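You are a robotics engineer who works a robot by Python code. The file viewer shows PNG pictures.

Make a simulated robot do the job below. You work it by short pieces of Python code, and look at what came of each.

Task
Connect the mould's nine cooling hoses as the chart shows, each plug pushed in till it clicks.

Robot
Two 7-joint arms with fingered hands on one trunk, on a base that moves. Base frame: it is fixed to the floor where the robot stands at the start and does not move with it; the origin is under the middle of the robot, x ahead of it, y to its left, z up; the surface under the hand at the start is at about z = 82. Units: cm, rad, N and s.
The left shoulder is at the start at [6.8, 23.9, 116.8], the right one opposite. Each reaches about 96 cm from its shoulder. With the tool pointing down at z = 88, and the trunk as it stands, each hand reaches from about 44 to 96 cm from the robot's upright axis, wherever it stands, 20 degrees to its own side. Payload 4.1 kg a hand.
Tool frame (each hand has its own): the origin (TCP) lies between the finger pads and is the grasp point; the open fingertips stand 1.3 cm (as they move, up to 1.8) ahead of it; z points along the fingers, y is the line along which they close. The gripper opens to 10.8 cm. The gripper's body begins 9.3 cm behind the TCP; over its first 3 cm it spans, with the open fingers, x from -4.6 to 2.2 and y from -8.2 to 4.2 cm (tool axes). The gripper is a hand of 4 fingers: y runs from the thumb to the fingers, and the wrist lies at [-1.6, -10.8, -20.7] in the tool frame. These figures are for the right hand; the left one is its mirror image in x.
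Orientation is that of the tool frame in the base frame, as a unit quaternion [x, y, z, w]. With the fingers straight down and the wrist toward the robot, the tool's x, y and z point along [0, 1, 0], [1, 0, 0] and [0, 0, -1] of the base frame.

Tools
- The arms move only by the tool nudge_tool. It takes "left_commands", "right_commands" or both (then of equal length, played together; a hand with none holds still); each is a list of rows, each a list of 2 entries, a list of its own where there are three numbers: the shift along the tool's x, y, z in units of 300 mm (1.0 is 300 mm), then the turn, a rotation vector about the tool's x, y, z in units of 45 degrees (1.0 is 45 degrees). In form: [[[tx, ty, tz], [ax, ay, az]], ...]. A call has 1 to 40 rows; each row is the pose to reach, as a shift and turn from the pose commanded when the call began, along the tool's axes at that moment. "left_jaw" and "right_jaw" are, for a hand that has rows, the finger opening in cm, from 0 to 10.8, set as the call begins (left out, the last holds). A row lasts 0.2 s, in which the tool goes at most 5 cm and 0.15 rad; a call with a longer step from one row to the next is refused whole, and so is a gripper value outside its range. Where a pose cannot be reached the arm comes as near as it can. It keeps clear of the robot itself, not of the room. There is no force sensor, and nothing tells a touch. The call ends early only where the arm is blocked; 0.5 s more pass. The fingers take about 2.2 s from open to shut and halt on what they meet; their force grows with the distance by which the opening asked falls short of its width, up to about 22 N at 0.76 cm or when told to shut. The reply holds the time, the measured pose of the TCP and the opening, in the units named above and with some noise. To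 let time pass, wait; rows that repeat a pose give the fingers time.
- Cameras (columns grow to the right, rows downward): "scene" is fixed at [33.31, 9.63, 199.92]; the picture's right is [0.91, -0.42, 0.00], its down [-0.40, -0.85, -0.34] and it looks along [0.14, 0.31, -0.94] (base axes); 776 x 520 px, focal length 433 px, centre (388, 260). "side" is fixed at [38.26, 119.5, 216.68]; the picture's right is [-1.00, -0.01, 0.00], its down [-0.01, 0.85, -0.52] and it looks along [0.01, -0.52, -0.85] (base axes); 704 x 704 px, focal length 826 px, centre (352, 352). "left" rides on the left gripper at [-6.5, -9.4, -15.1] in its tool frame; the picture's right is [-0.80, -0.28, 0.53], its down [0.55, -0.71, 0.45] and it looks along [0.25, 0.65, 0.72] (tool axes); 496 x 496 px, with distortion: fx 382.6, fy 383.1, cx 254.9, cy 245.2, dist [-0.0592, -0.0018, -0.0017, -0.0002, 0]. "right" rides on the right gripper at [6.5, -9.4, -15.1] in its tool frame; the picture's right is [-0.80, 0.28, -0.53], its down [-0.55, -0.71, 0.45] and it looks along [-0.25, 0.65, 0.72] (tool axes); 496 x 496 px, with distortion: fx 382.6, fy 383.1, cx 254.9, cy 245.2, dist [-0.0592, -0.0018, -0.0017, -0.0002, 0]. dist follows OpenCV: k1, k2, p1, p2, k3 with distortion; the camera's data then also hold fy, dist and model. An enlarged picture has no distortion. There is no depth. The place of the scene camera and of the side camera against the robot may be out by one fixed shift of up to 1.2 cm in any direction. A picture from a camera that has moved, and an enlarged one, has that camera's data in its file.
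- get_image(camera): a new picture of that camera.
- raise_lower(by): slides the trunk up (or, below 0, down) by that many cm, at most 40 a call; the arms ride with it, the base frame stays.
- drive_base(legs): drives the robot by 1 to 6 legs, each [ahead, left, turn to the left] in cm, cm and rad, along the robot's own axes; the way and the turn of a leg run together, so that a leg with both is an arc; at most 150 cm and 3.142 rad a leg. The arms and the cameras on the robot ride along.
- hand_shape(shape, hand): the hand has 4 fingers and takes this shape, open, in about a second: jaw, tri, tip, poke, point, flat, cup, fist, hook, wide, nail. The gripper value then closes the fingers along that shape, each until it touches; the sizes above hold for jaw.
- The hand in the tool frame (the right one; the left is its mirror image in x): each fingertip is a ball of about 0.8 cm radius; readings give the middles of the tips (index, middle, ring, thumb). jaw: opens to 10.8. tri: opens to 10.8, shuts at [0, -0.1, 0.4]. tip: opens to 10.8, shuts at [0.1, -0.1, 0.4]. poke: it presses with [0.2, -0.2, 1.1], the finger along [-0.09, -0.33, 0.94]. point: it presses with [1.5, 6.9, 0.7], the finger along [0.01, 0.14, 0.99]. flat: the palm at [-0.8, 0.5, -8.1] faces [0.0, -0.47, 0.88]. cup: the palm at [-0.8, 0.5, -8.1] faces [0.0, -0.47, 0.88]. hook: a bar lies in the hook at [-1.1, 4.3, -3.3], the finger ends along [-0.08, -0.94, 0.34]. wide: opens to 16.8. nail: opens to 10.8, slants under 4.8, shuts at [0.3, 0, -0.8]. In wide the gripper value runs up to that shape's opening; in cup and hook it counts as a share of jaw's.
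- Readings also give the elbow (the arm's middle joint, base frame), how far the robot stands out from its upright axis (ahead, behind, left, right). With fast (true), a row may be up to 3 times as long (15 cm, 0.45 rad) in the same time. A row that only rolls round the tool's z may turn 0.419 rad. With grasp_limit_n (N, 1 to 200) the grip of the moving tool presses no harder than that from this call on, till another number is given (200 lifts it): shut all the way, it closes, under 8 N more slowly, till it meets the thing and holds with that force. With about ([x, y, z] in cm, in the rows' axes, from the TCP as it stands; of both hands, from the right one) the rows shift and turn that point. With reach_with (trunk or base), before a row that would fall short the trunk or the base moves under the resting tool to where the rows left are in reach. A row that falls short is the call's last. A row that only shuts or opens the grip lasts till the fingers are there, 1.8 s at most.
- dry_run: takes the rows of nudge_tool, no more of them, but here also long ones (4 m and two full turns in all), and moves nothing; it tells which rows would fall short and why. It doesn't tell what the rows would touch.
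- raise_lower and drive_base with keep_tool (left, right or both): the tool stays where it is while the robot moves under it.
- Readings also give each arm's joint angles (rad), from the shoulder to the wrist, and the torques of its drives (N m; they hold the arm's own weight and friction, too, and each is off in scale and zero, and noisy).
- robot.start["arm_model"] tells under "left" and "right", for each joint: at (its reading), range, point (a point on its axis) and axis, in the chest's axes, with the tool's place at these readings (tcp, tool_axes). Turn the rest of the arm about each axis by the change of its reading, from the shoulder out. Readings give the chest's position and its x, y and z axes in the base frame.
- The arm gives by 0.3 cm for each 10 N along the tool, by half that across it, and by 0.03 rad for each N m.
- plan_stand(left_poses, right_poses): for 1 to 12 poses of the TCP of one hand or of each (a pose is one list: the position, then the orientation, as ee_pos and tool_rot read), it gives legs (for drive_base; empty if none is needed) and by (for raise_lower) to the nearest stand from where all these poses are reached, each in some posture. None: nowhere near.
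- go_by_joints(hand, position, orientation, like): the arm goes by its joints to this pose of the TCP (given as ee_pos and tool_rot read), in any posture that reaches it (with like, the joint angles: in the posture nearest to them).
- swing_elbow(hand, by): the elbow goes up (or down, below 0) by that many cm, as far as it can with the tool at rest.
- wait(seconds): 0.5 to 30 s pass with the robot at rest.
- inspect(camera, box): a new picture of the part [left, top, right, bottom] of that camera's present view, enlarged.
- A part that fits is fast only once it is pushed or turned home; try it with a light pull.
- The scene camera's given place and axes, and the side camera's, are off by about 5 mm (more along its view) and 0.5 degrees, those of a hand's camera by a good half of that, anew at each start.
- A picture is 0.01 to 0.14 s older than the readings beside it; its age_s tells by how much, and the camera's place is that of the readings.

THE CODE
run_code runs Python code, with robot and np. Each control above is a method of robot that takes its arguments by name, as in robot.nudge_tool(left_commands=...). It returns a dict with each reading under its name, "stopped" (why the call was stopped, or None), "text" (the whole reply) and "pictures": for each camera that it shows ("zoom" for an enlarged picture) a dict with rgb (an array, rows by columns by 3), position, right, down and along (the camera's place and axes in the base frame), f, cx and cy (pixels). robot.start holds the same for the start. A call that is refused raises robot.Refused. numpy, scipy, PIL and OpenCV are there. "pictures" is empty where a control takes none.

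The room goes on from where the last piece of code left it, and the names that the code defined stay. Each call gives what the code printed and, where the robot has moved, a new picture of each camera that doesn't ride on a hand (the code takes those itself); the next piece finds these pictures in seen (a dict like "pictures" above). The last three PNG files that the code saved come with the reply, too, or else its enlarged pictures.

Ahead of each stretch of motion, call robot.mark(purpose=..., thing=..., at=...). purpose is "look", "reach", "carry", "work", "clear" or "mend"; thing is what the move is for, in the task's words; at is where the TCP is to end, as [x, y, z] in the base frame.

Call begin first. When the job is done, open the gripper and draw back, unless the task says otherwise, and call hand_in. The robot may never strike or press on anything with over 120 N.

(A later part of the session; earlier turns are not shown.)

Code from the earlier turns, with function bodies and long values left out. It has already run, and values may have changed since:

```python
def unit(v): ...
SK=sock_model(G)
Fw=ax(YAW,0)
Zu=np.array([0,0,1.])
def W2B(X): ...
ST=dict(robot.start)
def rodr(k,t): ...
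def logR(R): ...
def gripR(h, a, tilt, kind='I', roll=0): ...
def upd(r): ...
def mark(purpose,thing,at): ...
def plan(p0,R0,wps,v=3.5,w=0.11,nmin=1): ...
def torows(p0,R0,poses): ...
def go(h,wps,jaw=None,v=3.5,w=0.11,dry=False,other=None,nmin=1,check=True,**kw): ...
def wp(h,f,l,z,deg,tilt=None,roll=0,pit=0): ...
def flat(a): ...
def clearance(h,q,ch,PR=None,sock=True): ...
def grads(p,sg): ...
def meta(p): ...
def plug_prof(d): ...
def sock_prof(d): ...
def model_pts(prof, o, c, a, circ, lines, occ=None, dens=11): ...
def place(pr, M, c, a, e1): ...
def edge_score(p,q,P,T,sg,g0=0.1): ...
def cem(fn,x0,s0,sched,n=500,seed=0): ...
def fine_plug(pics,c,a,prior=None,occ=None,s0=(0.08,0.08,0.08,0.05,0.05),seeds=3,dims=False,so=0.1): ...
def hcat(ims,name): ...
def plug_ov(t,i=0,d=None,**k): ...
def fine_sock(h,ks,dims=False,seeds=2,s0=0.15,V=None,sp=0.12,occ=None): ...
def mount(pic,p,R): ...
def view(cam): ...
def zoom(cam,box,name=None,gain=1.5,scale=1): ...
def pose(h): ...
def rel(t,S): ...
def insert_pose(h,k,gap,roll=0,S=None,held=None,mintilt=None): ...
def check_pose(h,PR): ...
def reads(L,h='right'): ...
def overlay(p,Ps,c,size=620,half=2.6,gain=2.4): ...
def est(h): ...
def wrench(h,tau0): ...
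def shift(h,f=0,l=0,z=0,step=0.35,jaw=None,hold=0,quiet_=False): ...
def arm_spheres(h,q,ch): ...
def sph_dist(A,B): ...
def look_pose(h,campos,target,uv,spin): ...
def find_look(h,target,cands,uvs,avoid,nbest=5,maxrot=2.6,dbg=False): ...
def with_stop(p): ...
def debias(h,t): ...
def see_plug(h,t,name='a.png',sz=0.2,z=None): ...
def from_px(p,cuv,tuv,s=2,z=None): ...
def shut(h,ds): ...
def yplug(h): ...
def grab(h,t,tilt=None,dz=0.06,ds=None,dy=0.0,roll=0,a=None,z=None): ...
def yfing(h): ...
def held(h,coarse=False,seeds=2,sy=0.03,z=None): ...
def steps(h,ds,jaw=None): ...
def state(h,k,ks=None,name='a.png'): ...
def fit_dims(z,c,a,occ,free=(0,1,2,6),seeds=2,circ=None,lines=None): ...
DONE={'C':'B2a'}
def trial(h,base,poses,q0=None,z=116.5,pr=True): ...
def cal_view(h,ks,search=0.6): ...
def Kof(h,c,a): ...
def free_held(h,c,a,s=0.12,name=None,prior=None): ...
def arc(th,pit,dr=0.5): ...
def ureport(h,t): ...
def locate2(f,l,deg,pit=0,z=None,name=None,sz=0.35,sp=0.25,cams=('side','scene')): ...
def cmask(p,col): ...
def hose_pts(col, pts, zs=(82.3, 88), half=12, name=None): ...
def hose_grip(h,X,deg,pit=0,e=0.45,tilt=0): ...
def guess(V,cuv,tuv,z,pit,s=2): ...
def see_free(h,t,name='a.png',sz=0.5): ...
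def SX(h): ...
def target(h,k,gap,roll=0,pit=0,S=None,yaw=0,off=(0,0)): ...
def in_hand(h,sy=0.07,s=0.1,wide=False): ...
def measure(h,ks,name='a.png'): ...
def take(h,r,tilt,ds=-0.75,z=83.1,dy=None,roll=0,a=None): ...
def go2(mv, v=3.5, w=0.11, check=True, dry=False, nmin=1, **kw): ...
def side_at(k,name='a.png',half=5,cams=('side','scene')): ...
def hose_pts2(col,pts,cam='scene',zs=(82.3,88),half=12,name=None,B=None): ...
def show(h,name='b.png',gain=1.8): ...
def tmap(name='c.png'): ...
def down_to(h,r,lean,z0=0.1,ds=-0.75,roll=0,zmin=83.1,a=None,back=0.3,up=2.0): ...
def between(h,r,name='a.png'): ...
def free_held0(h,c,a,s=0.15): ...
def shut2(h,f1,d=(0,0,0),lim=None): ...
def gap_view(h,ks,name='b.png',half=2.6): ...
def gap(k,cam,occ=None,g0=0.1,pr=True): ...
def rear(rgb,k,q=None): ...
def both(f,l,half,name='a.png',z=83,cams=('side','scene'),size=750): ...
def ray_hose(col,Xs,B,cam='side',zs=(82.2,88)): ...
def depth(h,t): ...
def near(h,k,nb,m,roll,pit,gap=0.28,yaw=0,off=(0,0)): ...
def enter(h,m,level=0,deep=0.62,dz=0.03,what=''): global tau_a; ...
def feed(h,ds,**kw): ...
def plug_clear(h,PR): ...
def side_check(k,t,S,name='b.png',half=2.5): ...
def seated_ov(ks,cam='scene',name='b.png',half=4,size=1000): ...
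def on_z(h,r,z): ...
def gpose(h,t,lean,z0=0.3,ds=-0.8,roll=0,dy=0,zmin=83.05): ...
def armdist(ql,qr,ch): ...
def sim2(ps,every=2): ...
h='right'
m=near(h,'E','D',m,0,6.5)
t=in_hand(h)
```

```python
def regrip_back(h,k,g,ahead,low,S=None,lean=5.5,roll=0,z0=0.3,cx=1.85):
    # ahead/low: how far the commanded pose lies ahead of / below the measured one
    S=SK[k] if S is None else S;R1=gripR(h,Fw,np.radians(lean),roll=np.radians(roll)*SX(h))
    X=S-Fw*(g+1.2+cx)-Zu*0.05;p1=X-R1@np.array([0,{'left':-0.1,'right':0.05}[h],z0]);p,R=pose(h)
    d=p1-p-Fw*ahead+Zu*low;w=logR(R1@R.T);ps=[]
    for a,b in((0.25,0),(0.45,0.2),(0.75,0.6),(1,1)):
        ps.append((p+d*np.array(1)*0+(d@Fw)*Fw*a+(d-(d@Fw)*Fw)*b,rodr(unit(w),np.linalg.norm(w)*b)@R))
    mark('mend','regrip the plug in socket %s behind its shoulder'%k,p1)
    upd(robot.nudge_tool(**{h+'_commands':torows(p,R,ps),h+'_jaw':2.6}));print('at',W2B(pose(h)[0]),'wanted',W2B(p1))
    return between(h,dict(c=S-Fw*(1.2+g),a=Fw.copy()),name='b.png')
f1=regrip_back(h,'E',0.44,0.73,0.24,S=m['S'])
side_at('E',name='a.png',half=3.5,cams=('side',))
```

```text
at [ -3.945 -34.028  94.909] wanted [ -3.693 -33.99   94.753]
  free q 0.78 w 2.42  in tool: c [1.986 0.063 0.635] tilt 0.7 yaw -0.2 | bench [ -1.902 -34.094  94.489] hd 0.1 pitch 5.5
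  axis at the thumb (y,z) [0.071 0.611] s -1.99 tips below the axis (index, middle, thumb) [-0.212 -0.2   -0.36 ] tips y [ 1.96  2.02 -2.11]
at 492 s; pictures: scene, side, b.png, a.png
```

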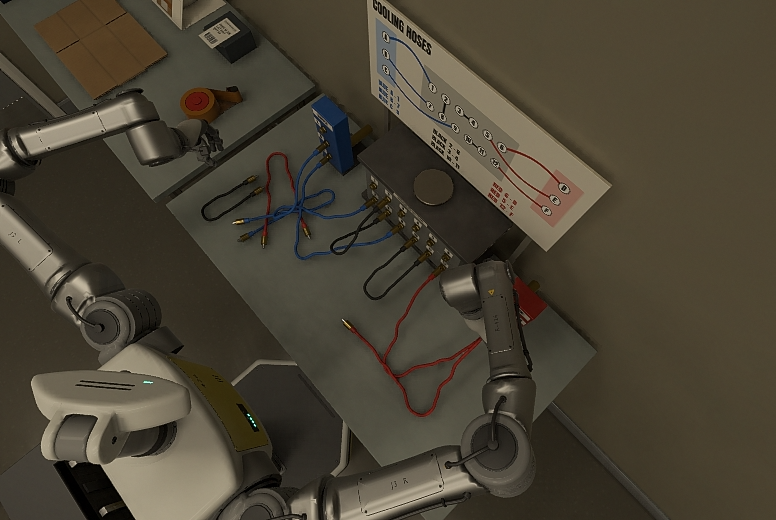

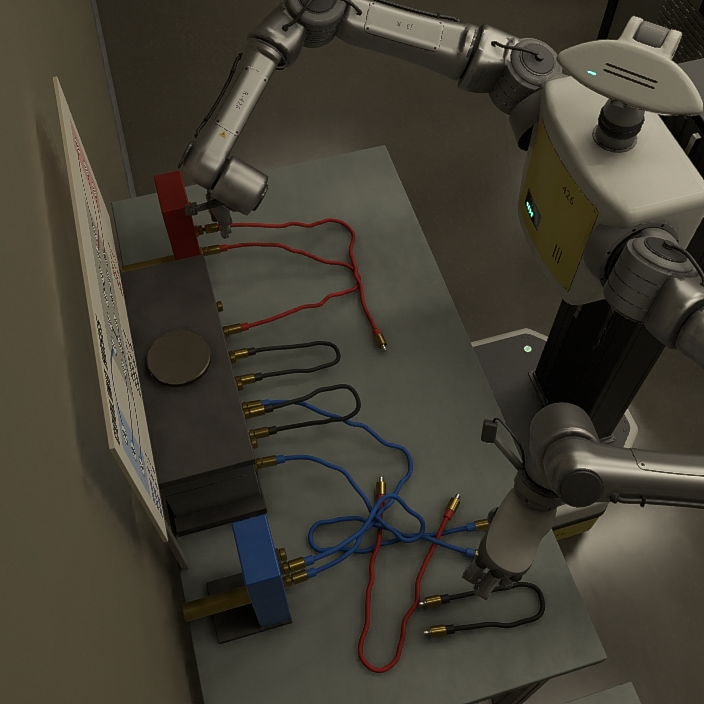

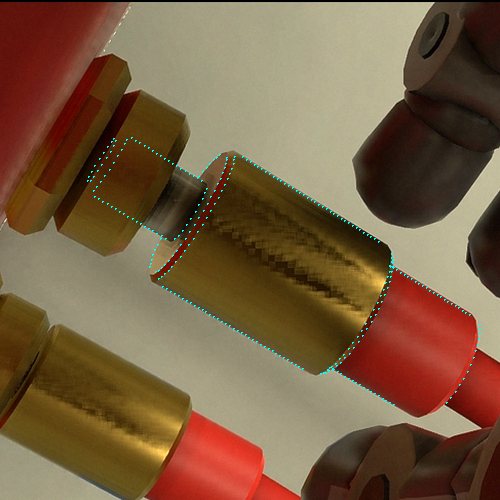

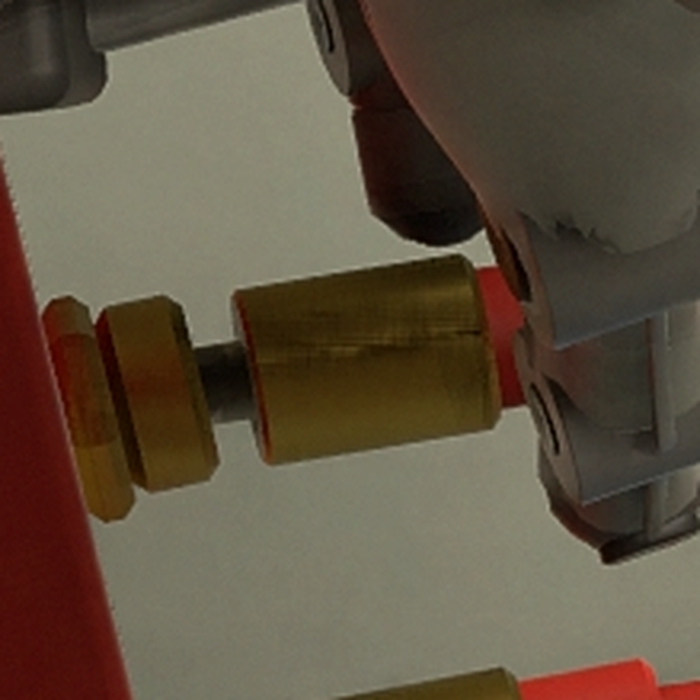

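```python
t=shut2(h,f1,d=(0.15,0.02,0.3),lim=200)
mark('work','push red hose plug home in socket E',pose(h)[0]+Fw*0.45)
tau_a=np.array(ST[h+'_joint torques'])
feed(h,[(0.2,0,0.08,1.2),(0.55,0,0.12,2.0),(0.85,0,0.14,2.4),(1.08,0,0.14,2.4)])
t=in_hand(h);depth(h,t);hcat([t['ov']],'b.png');side_at('E',name='a.png',half=3.5,cams=('side',))
```

```text
shut: force [2.2 0.6 1.2] [[1.07, 1.27, 0.51], [-0.83, 0.98, 0.36], [-2.65, -0.71, -6.6], [-0.03, -1.29, 0.29]]
  t 493.7 held q 0.73 K 0.23 w 0.77  in tool: c [1.858 0.005 0.285] tilt 3.3 yaw -1.3 | bench [ -1.88  -34.187  94.449] hd 1.1 pitch 2.8
  tips below the axis [0.271 0.232 0.115]
  feed: asked [1.082 0.    0.319] went [ 0.573 -0.039  0.156] force change [16.6  1.4  3.4] total [16.6  1.4  3.4] w 0.66
  t 495.0 held q 0.63 K 0.22 w 0.66  in tool: c [1.81  0.008 0.301] tilt 3.1 yaw -0.3 | bench [ -1.395 -34.093  94.498] hd 0.1 pitch 0.3
  tips below the axis [0.24  0.191 0.089] [[0.87, 1.2, 0.49], [-0.8, 1.01, 0.35], [-0.03, -1.29, 0.29]]
at 495 s; pictures: scene, side, b.png, a.png
```

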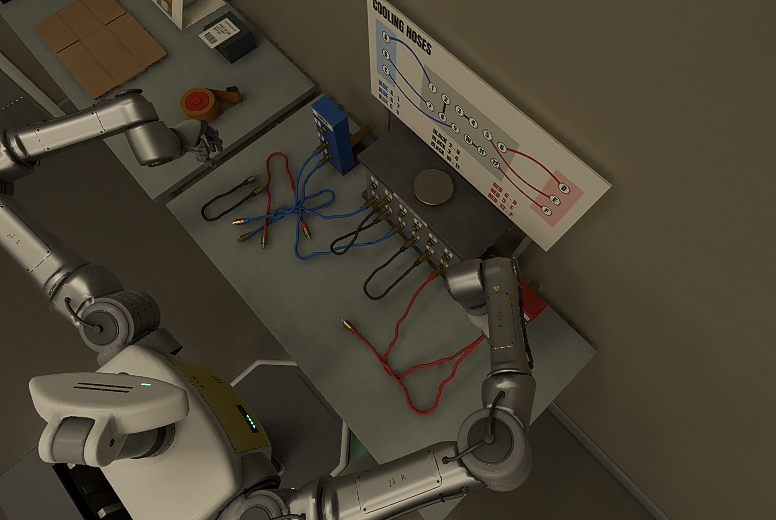

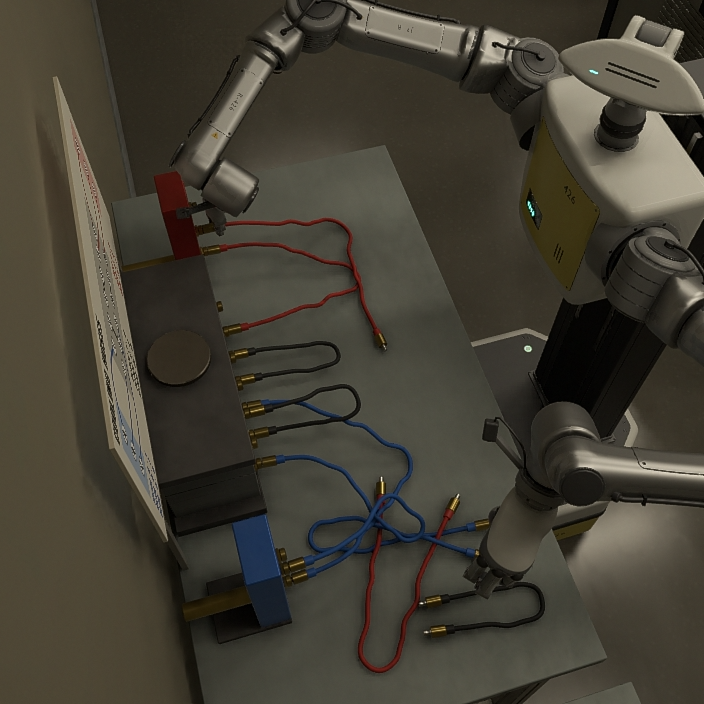

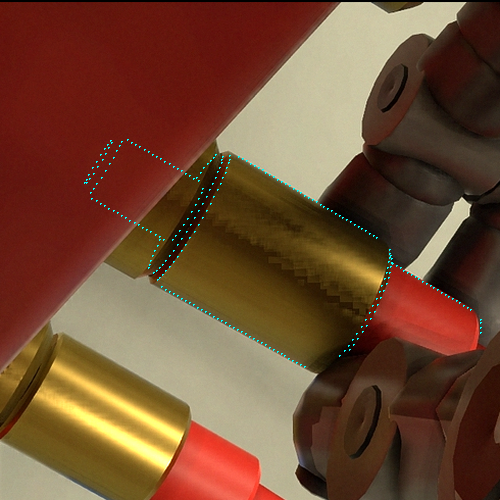

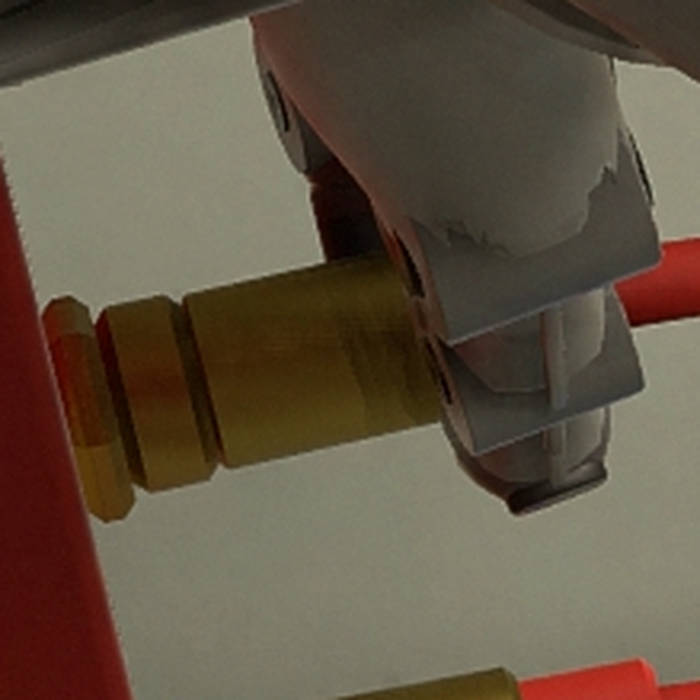

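```python
mark('work','light pull on the red hose plug in socket E',pose(h)[0]-Fw*0.1)
feed(h,[(-0.5,0,0),(-0.95,0,0)])
side_at('E',name='a.png',half=3.5,cams=('side',));t3f=locate2(-27.7,-7.6,88,sz=0.1,name='b.png');tmap()
```

```text
feed: asked [-0.95 -0.    0.  ] went [-0.101  0.075  0.065] force change [-23.6  -2.3  -0.6] total [-7.1 -0.7  2.6] w 0.59
[-27.71   -7.415  82.858] hd 94.3 pitch -0.9 inl 118 [90, 88]
at 496 s; pictures: scene, side, a.png, b.png, c.png
```

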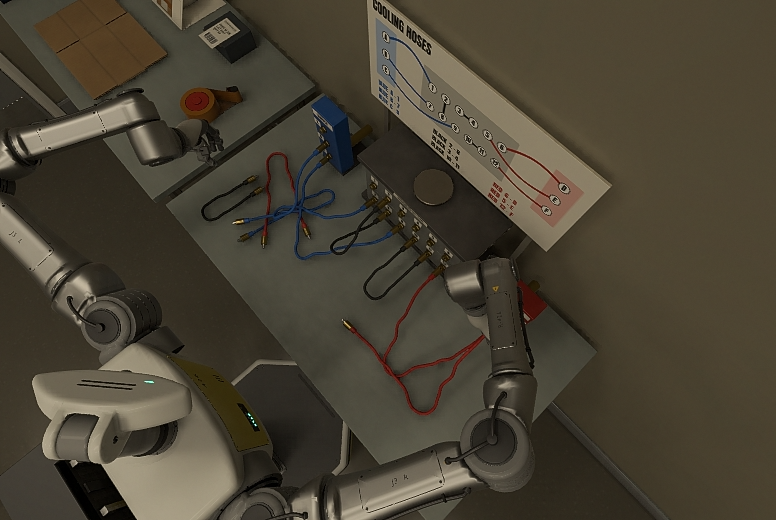

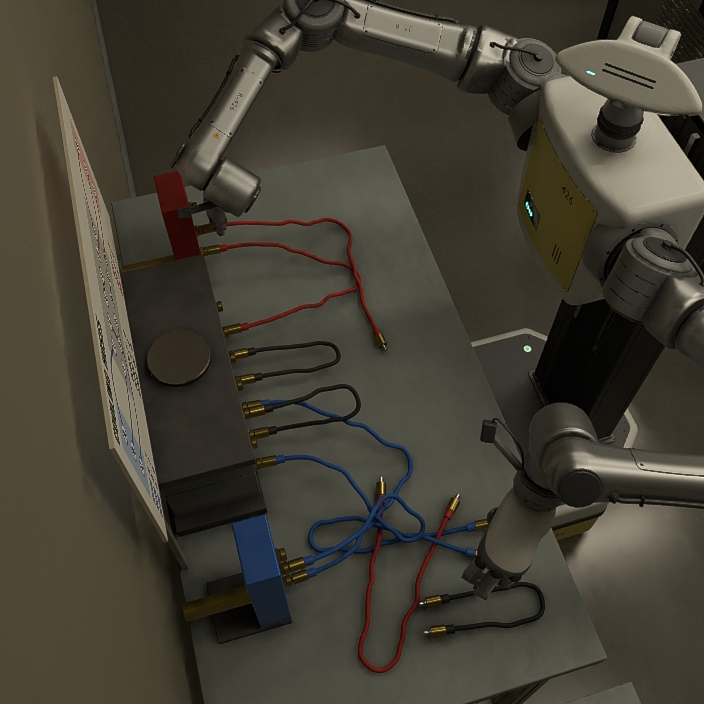

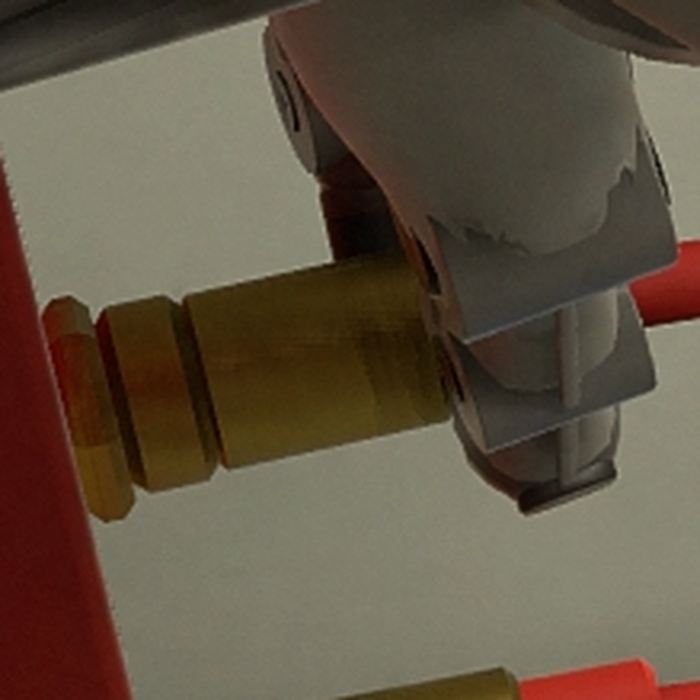

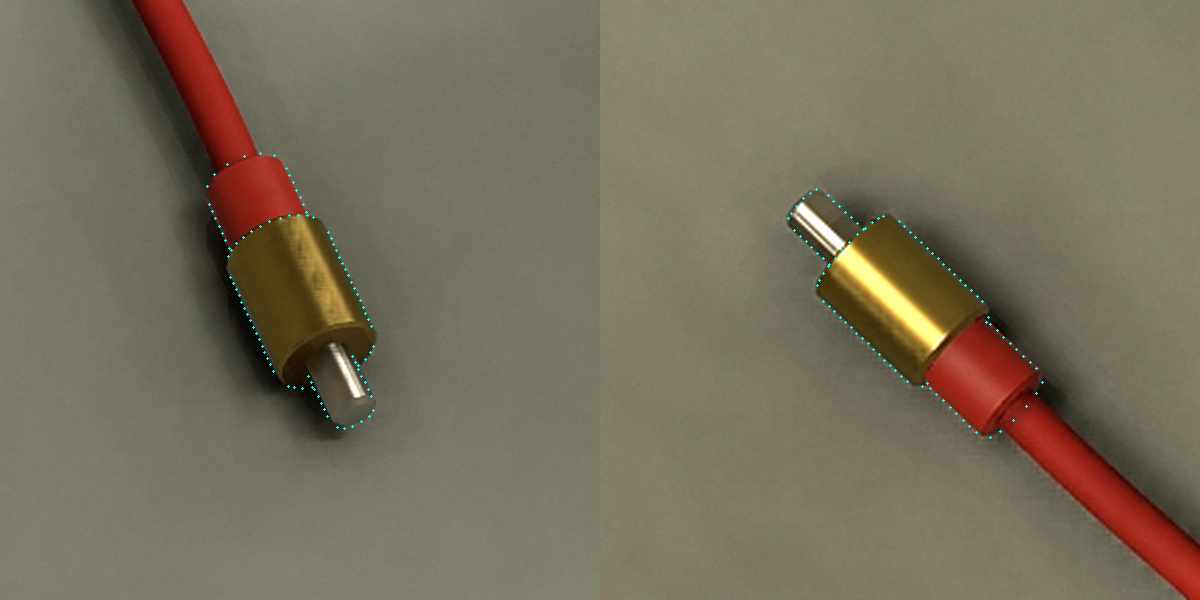

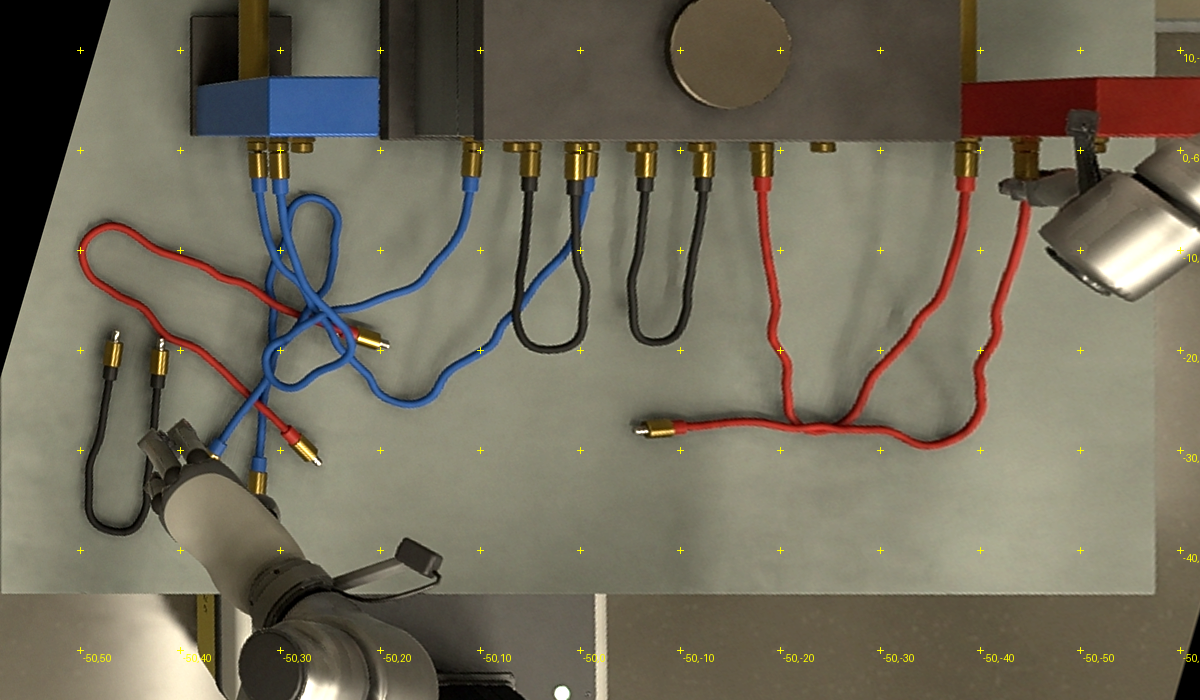

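```python
DONE['E']='R3n'
both(-27,-23,6,name='a.png')
G=gpose(h,t3f,5.5,ds=-0.8);aa=flat(t3f['a']);PRE=(G[0]-aa*2.8+Zu*4.2,G[1])
p,R=pose(h)
W=[(p+Zu*2.2-Fw*1.6,R),wp(h,-11,-31,99.5,10,tilt=7),wp(h,-20,-22,97,45,tilt=7),PRE]
ps=go2({h:(W,2.7,2)},dry=True,v=3.8,w=0.12);sim2(ps,3)
```

```text
19 rows: every row is in reach
right fingertips at the last pose, as now bent (base frame): [[34.9, 31.8, 87.2], [35.2, 29.9, 87.1], [34.8, 27.1, 94.4], [32.8, 30.0, 87.3]]
0  right [ -3.3 -34.   94.7] e0.00 mg0.33 hand:('sD', 1.9) (51.9, 'cam', 'wrist')
3  right [ -6.3 -33.7  97.9] e0.00 mg0.31 hand:('sD', 4.0) (50.1, 'wrist', 'wrist')
6  right [-14.2 -28.5  99.2] e0.00 mg0.34 hand:('sD', 11.4) (43.3, 'wrist', 'wrist')
9  right [-19.1 -23.2  97.5] e0.00 mg0.37 hand:('plate', 17.0) (40.6, 'wrist', 'cam')
12  right [-22.9 -18.4  94.9] e0.00 mg0.24 hand:('bench', 14.8) (36.3, 'wrist', 'cam')
15  right [-26.  -13.8  90.8] e0.00 mg0.17 hand:('bench', 10.6) (34.5, 'wrist', 'wrist')
18  right [-27.5 -11.   87.4] e0.00 mg0.17 hand:('bench', 7.2) (34.2, 'wrist', 'wrist')
at 496 s; pictures: scene, side, a.png
```

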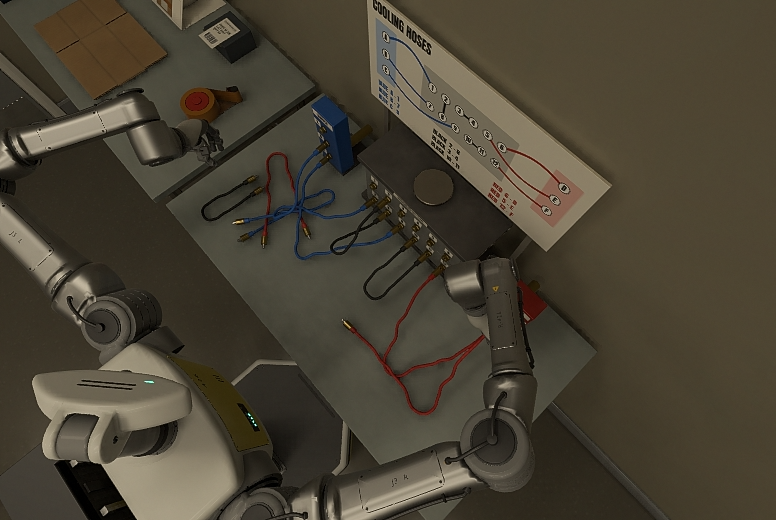

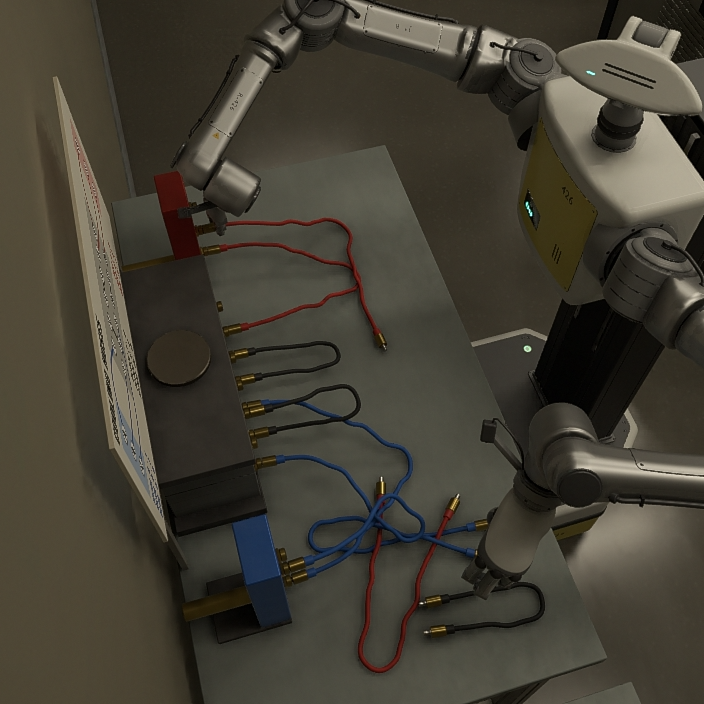

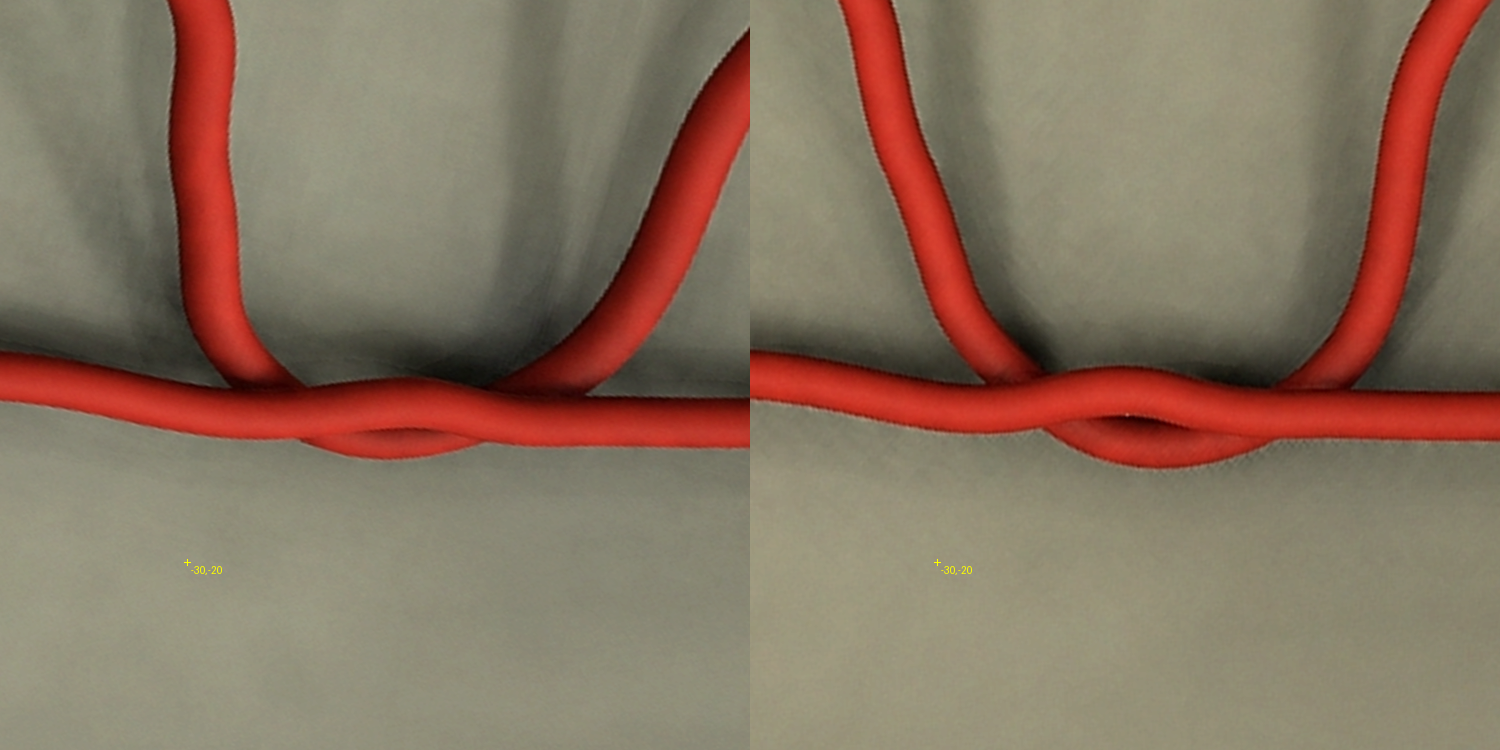

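```python
mark('reach','second plug of the red hose 5-E',PRE[0])
go2({h:(W,2.7,2)},v=3.8,w=0.12,check=False)
r=see_free(h,t3f,sz=0.1);side_at('E',name='c.png',half=4)
```

```text
right n=19 at [-27.835 -11.092  87.579] err [-0.348 -0.055  0.21 ] rot [-0.002 -0.003  0.001] w 2.82
  seen q 0.80:  in tool: c [3.297 0.558 4.985] tilt 5.7 yaw -0.3 | bench [-27.553  -7.314  82.923] hd 94.7 pitch -0.4
at 501 s; pictures: scene, side, a.png, c.png
```

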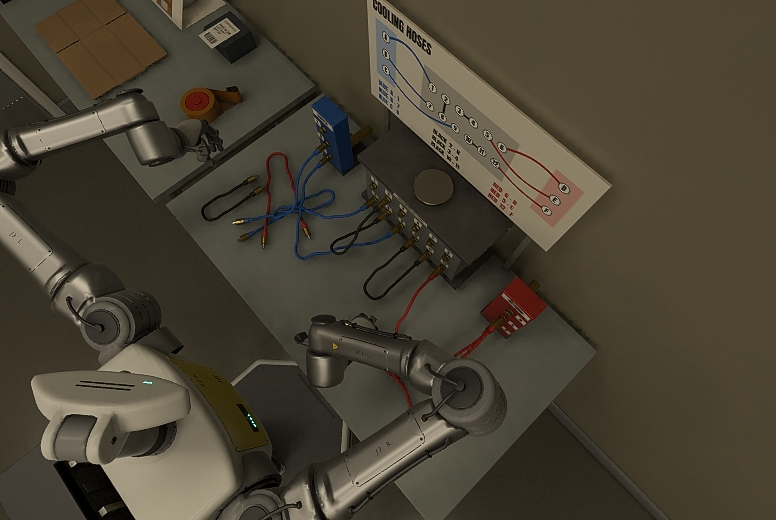

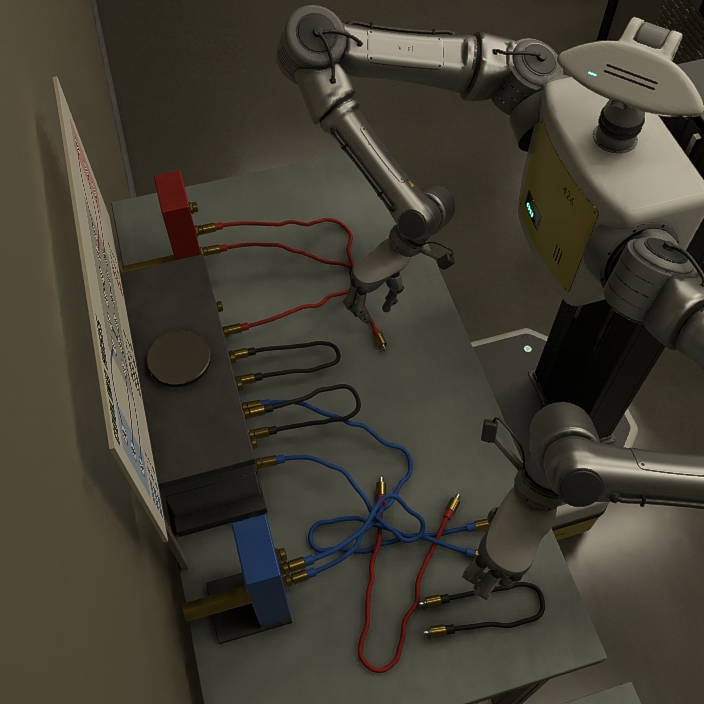

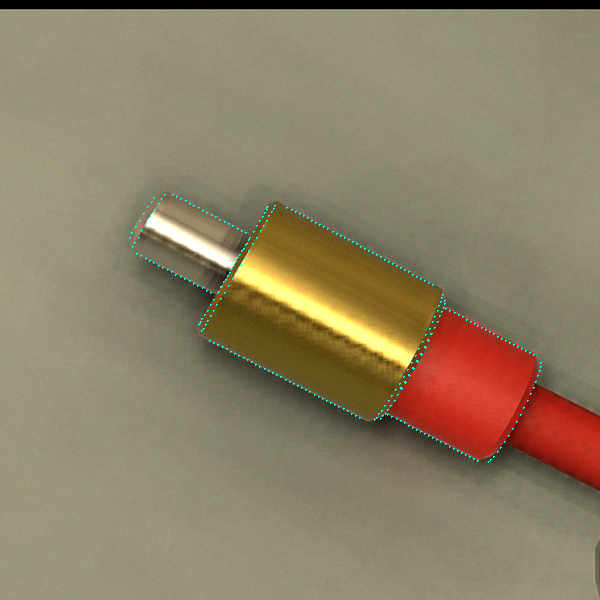

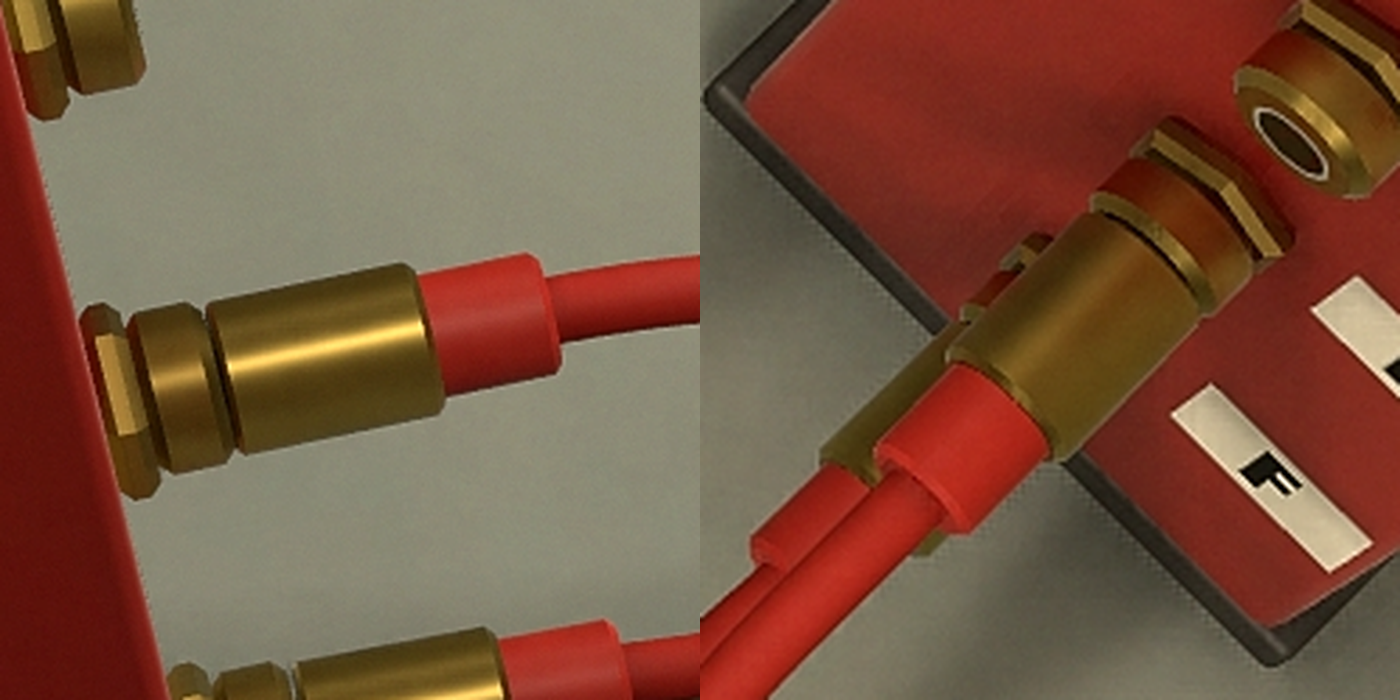

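```python
mark('reach','second plug of the red hose 5-E',gpose(h,r,6,ds=-0.75)[0])
f1=down_to(h,r,6,z0=0.35,ds=-0.78,zmin=83.05,back=0.5,up=1.8)
```

```text
right n=5 at [-27.583  -8.133  83.241] err [-0.047 -0.001 -0.036] rot [ 0.001 -0.     0.003] w 2.86
  force [-1.1  0.6 -1.3]
  free q 0.75 w 2.86  in tool: c [ 0.694 -0.073  0.502] tilt 6.3 yaw -0.3 | bench [-27.718  -7.399  82.815] hd 95.2 pitch -0.2
  axis at the thumb (y,z) [-0.069  0.426] s -0.7 tips below the axis (index, middle, thumb) [-0.119  0.005 -0.126] tips y [ 2.04  2.03 -2.18]
at 502 s; pictures: scene, side, a.png
```

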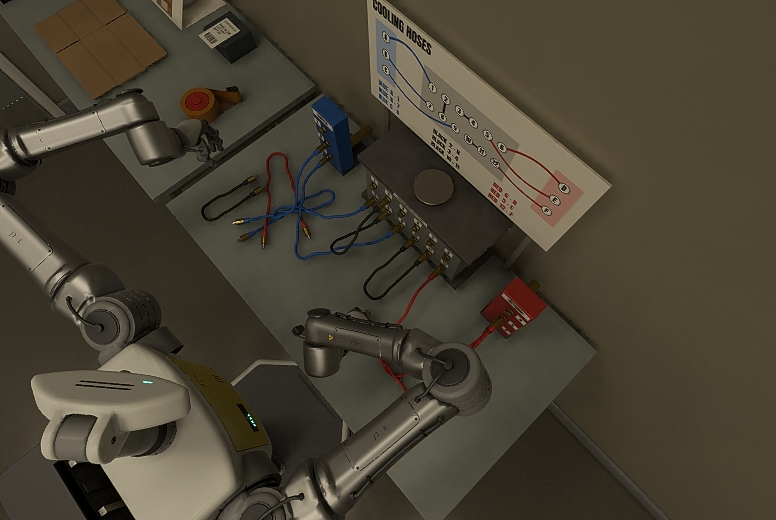

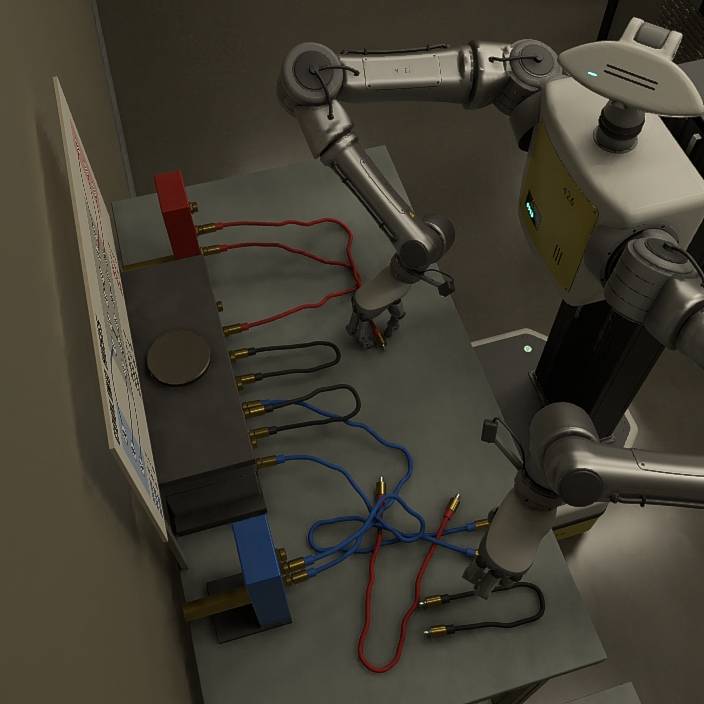

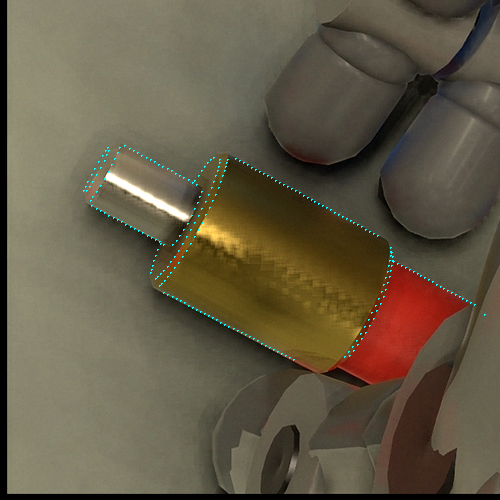

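```python
t=shut2(h,f1,d=(-0.08,-0.05,0.2),lim=200)
p,R=pose(h);P=target(h,'5',1.5,10,6,off=(0,0.4));print(W2B(P[0]))
W=[wp(h,-25.5,-10.5,90.5,66,tilt=7),wp(h,-16,-10.5,96.5,25,tilt=9,roll=6),P]
n,fn=plan(p,R,W,4.0,0.135,1);ps={h:fn(n)};sim2(ps,2)
print([plug_clear(h,PR) for PR in ps[h]])
go(h,W,v=4.0,w=0.135,dry=True)
```

```text
shut: force [-0.9  0.2 -4.5] [[0.91, 1.39, 0.36], [-0.84, 1.29, 0.36], [-2.73, -0.65, -6.45], [-0.02, -1.46, 0.35]]
  t 504.4 held q 0.69 K 0.23 w 1.35  in tool: c [0.648 0.133 0.392] tilt 9.0 yaw 1.1 | bench [-27.408  -7.395  82.841] hd 93.7 pitch -2.8
  tips below the axis [-0.074  0.204  0.064]
[-4.619 -8.19  97.347]
0  right [-27.4  -8.4  84. ] e0.00 mg0.25 hand:('bench', 3.9) (32.6, 'wrist', 'wrist')
2  right [-26.7  -9.9  87.6] e0.00 mg0.25 hand:('bench', 7.5) (31.0, 'wrist', 'wrist')
4  right [-25.3 -10.5  90.8] e0.00 mg0.32 hand:('bench', 10.7) (29.3, 'wrist', 'wrist')
6  right [-22.9 -10.5  93.4] e0.00 mg0.34 hand:('bench', 13.2) (29.5, 'wrist', 'wrist')
8  right [-19.3 -10.5  95.5] e0.00 mg0.30 hand:('bench', 15.3) (30.0, 'wrist', 'wrist')
10  right [-14.8 -10.4  96.7] e0.00 mg0.27 hand:('s6', 11.9) (29.0, 'wrist', 'wrist')
12  right [-8.3 -9.1 97.3] e0.00 mg0.26 hand:('s6', 6.3) (29.4, 'cam', 'wrist')
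14  right [-4.6 -8.2 97.3] e0.00 mg0.26 hand:('s6', 3.5) (29.5, 'cam', 'wrist')
[{}, {}, {}, {}, {}, {}, {}, {}, {}, {}, {}, {}, {}, {}, {}]
15 rows: every row is in reach
right fingertips at the last pose, as now bent (base frame): [[56.8, 38.9, 96.8], [55.0, 38.5, 96.5], [51.4, 38.1, 102.8], [55.0, 41.1, 97.2]]
at 504 s; pictures: scene, side, a.png
```

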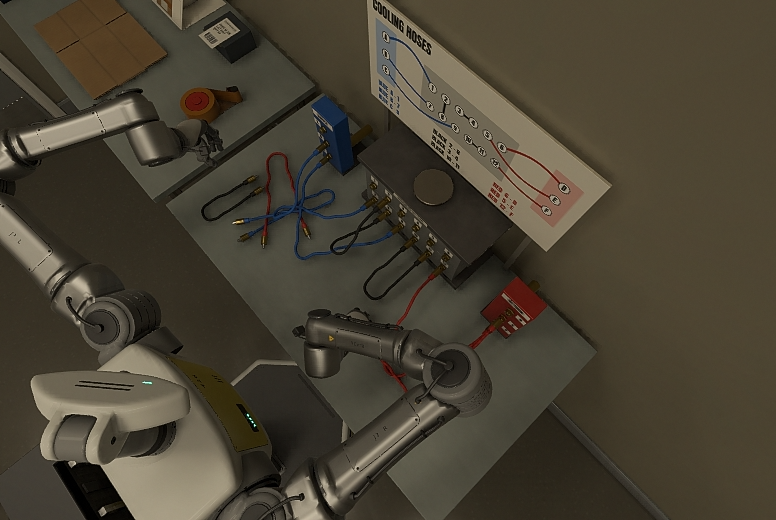

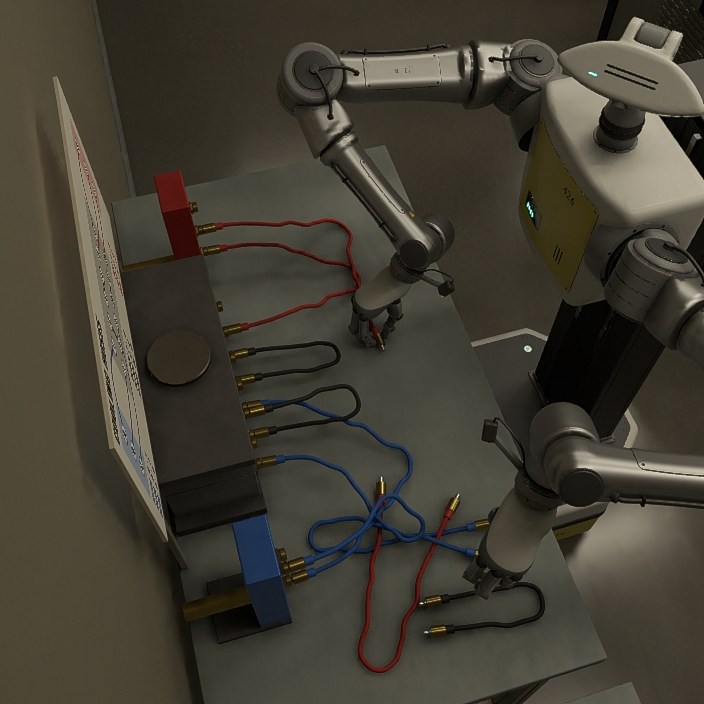

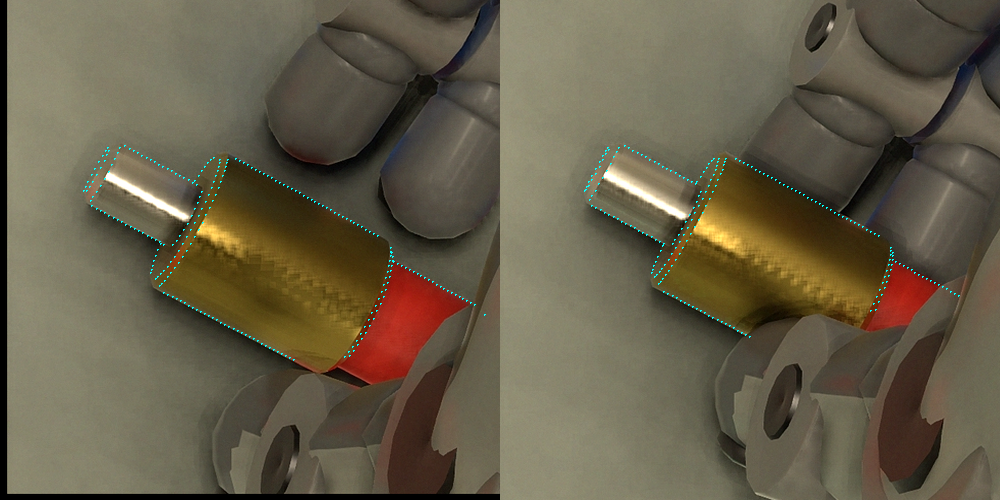

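```python
P=target(h,'5',1.5,10,3.5,off=(0,0.45));W[-1]=P
mark('carry','red hose plug to socket 5',P[0])
go(h,W,v=4.0,w=0.135,check=False)
m=measure(h,['5','6']);depth(h,m['t'])
```

```text
right n=15 at [-4.662 -8.435 97.243] err [-0.045 -0.245 -0.29 ] rot [-0.005  0.011 -0.001] w 1.26
  sock ['5', '6'] d(f,l,z) [-0.134 -0.057  0.005]  q 0.84
  t 507.9 held q 0.78 K 0.26 w 1.26  in tool: c [0.697 0.085 0.381] tilt 7.8 yaw -1.7 | bench [-3.9   -8.459 97.005] hd 2.5 pitch 4.5
  pin tip from the mouth: f -1.38 l -0.04 z 0.22 | yaw 2.5 pitch 4.5
  tips below the axis [-0.081  0.19  -0.105] [[0.99, 1.29, 0.34], [-0.84, 1.29, 0.36], [0.0, -1.46, 0.18]]
at 508 s; pictures: scene, side, a.png
```

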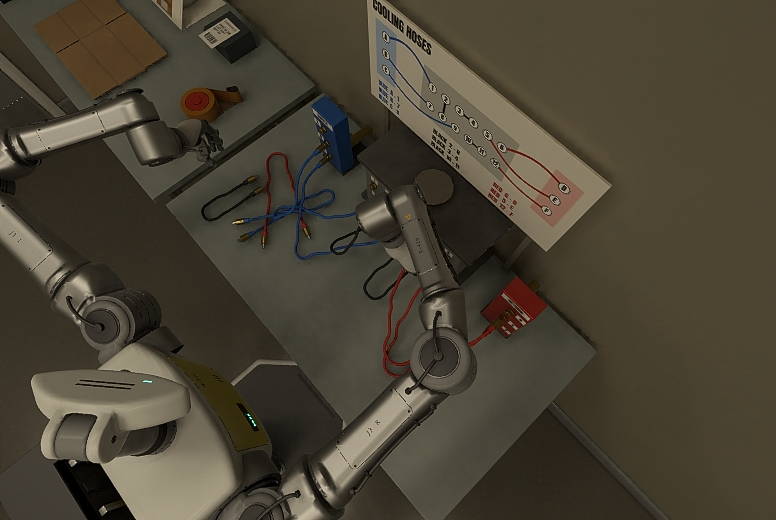

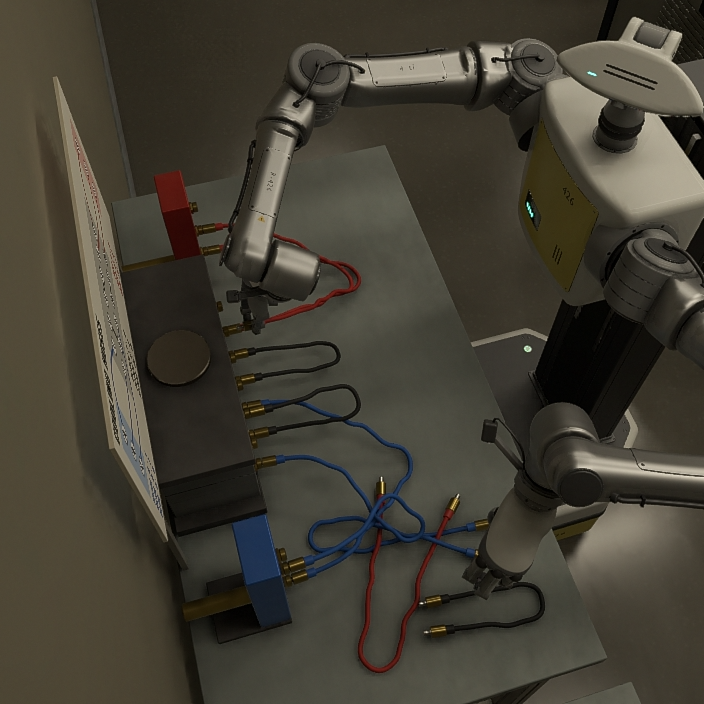

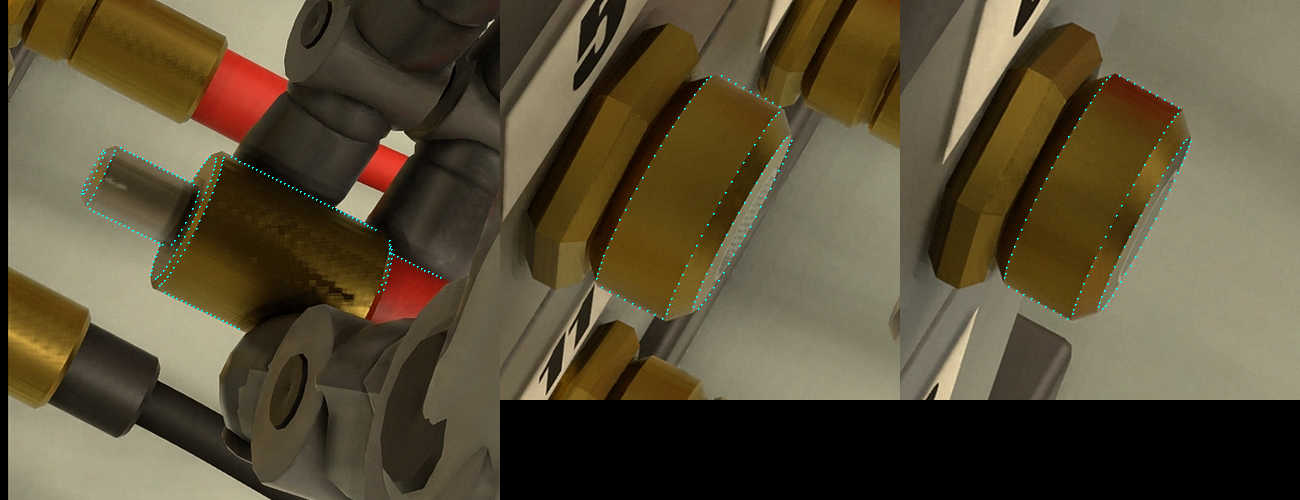

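```python
for pit in(0,2): check_pose(h,target(h,'5',-1.2,10,pit))
m=near(h,'5','6',m,10,3)
```

```text
pose check: err 0.000 margin 0.22 wrist:chart 10.2 fore:chart 11.4 elbow:return 17.5 j7:plate 6.3 cam:ring 8.0 hand:s6 1.4
  pose check: err 0.000 margin 0.24 wrist:chart 10.9 fore:chart 12.1 elbow:return 17.6 j7:plate 6.5 cam:ring 8.1 hand:s6 1.3
right n=1 at [-3.621 -8.251 97.163] err [-0.057  0.009  0.055] rot [ 0.004 -0.006  0.002] w 1.26
  sock ['5', '6'] d(f,l,z) [-0.266 -0.031 -0.004]  q 0.85
  t 508.7 held q 0.80 K 0.26 w 1.26  in tool: c [0.697 0.088 0.377] tilt 7.8 yaw -1.9 | bench [-2.866 -8.308 96.914] hd 0.3 pitch 3.4
  pin tip from the mouth: f -0.20 l -0.01 z 0.09 | yaw 0.3 pitch 3.4
  tips below the axis [-0.077  0.194 -0.101] [[0.99, 1.29, 0.34], [-0.84, 1.29, 0.36], [0.0, -1.46, 0.18]]
at 509 s; pictures: scene, side, a.png
```

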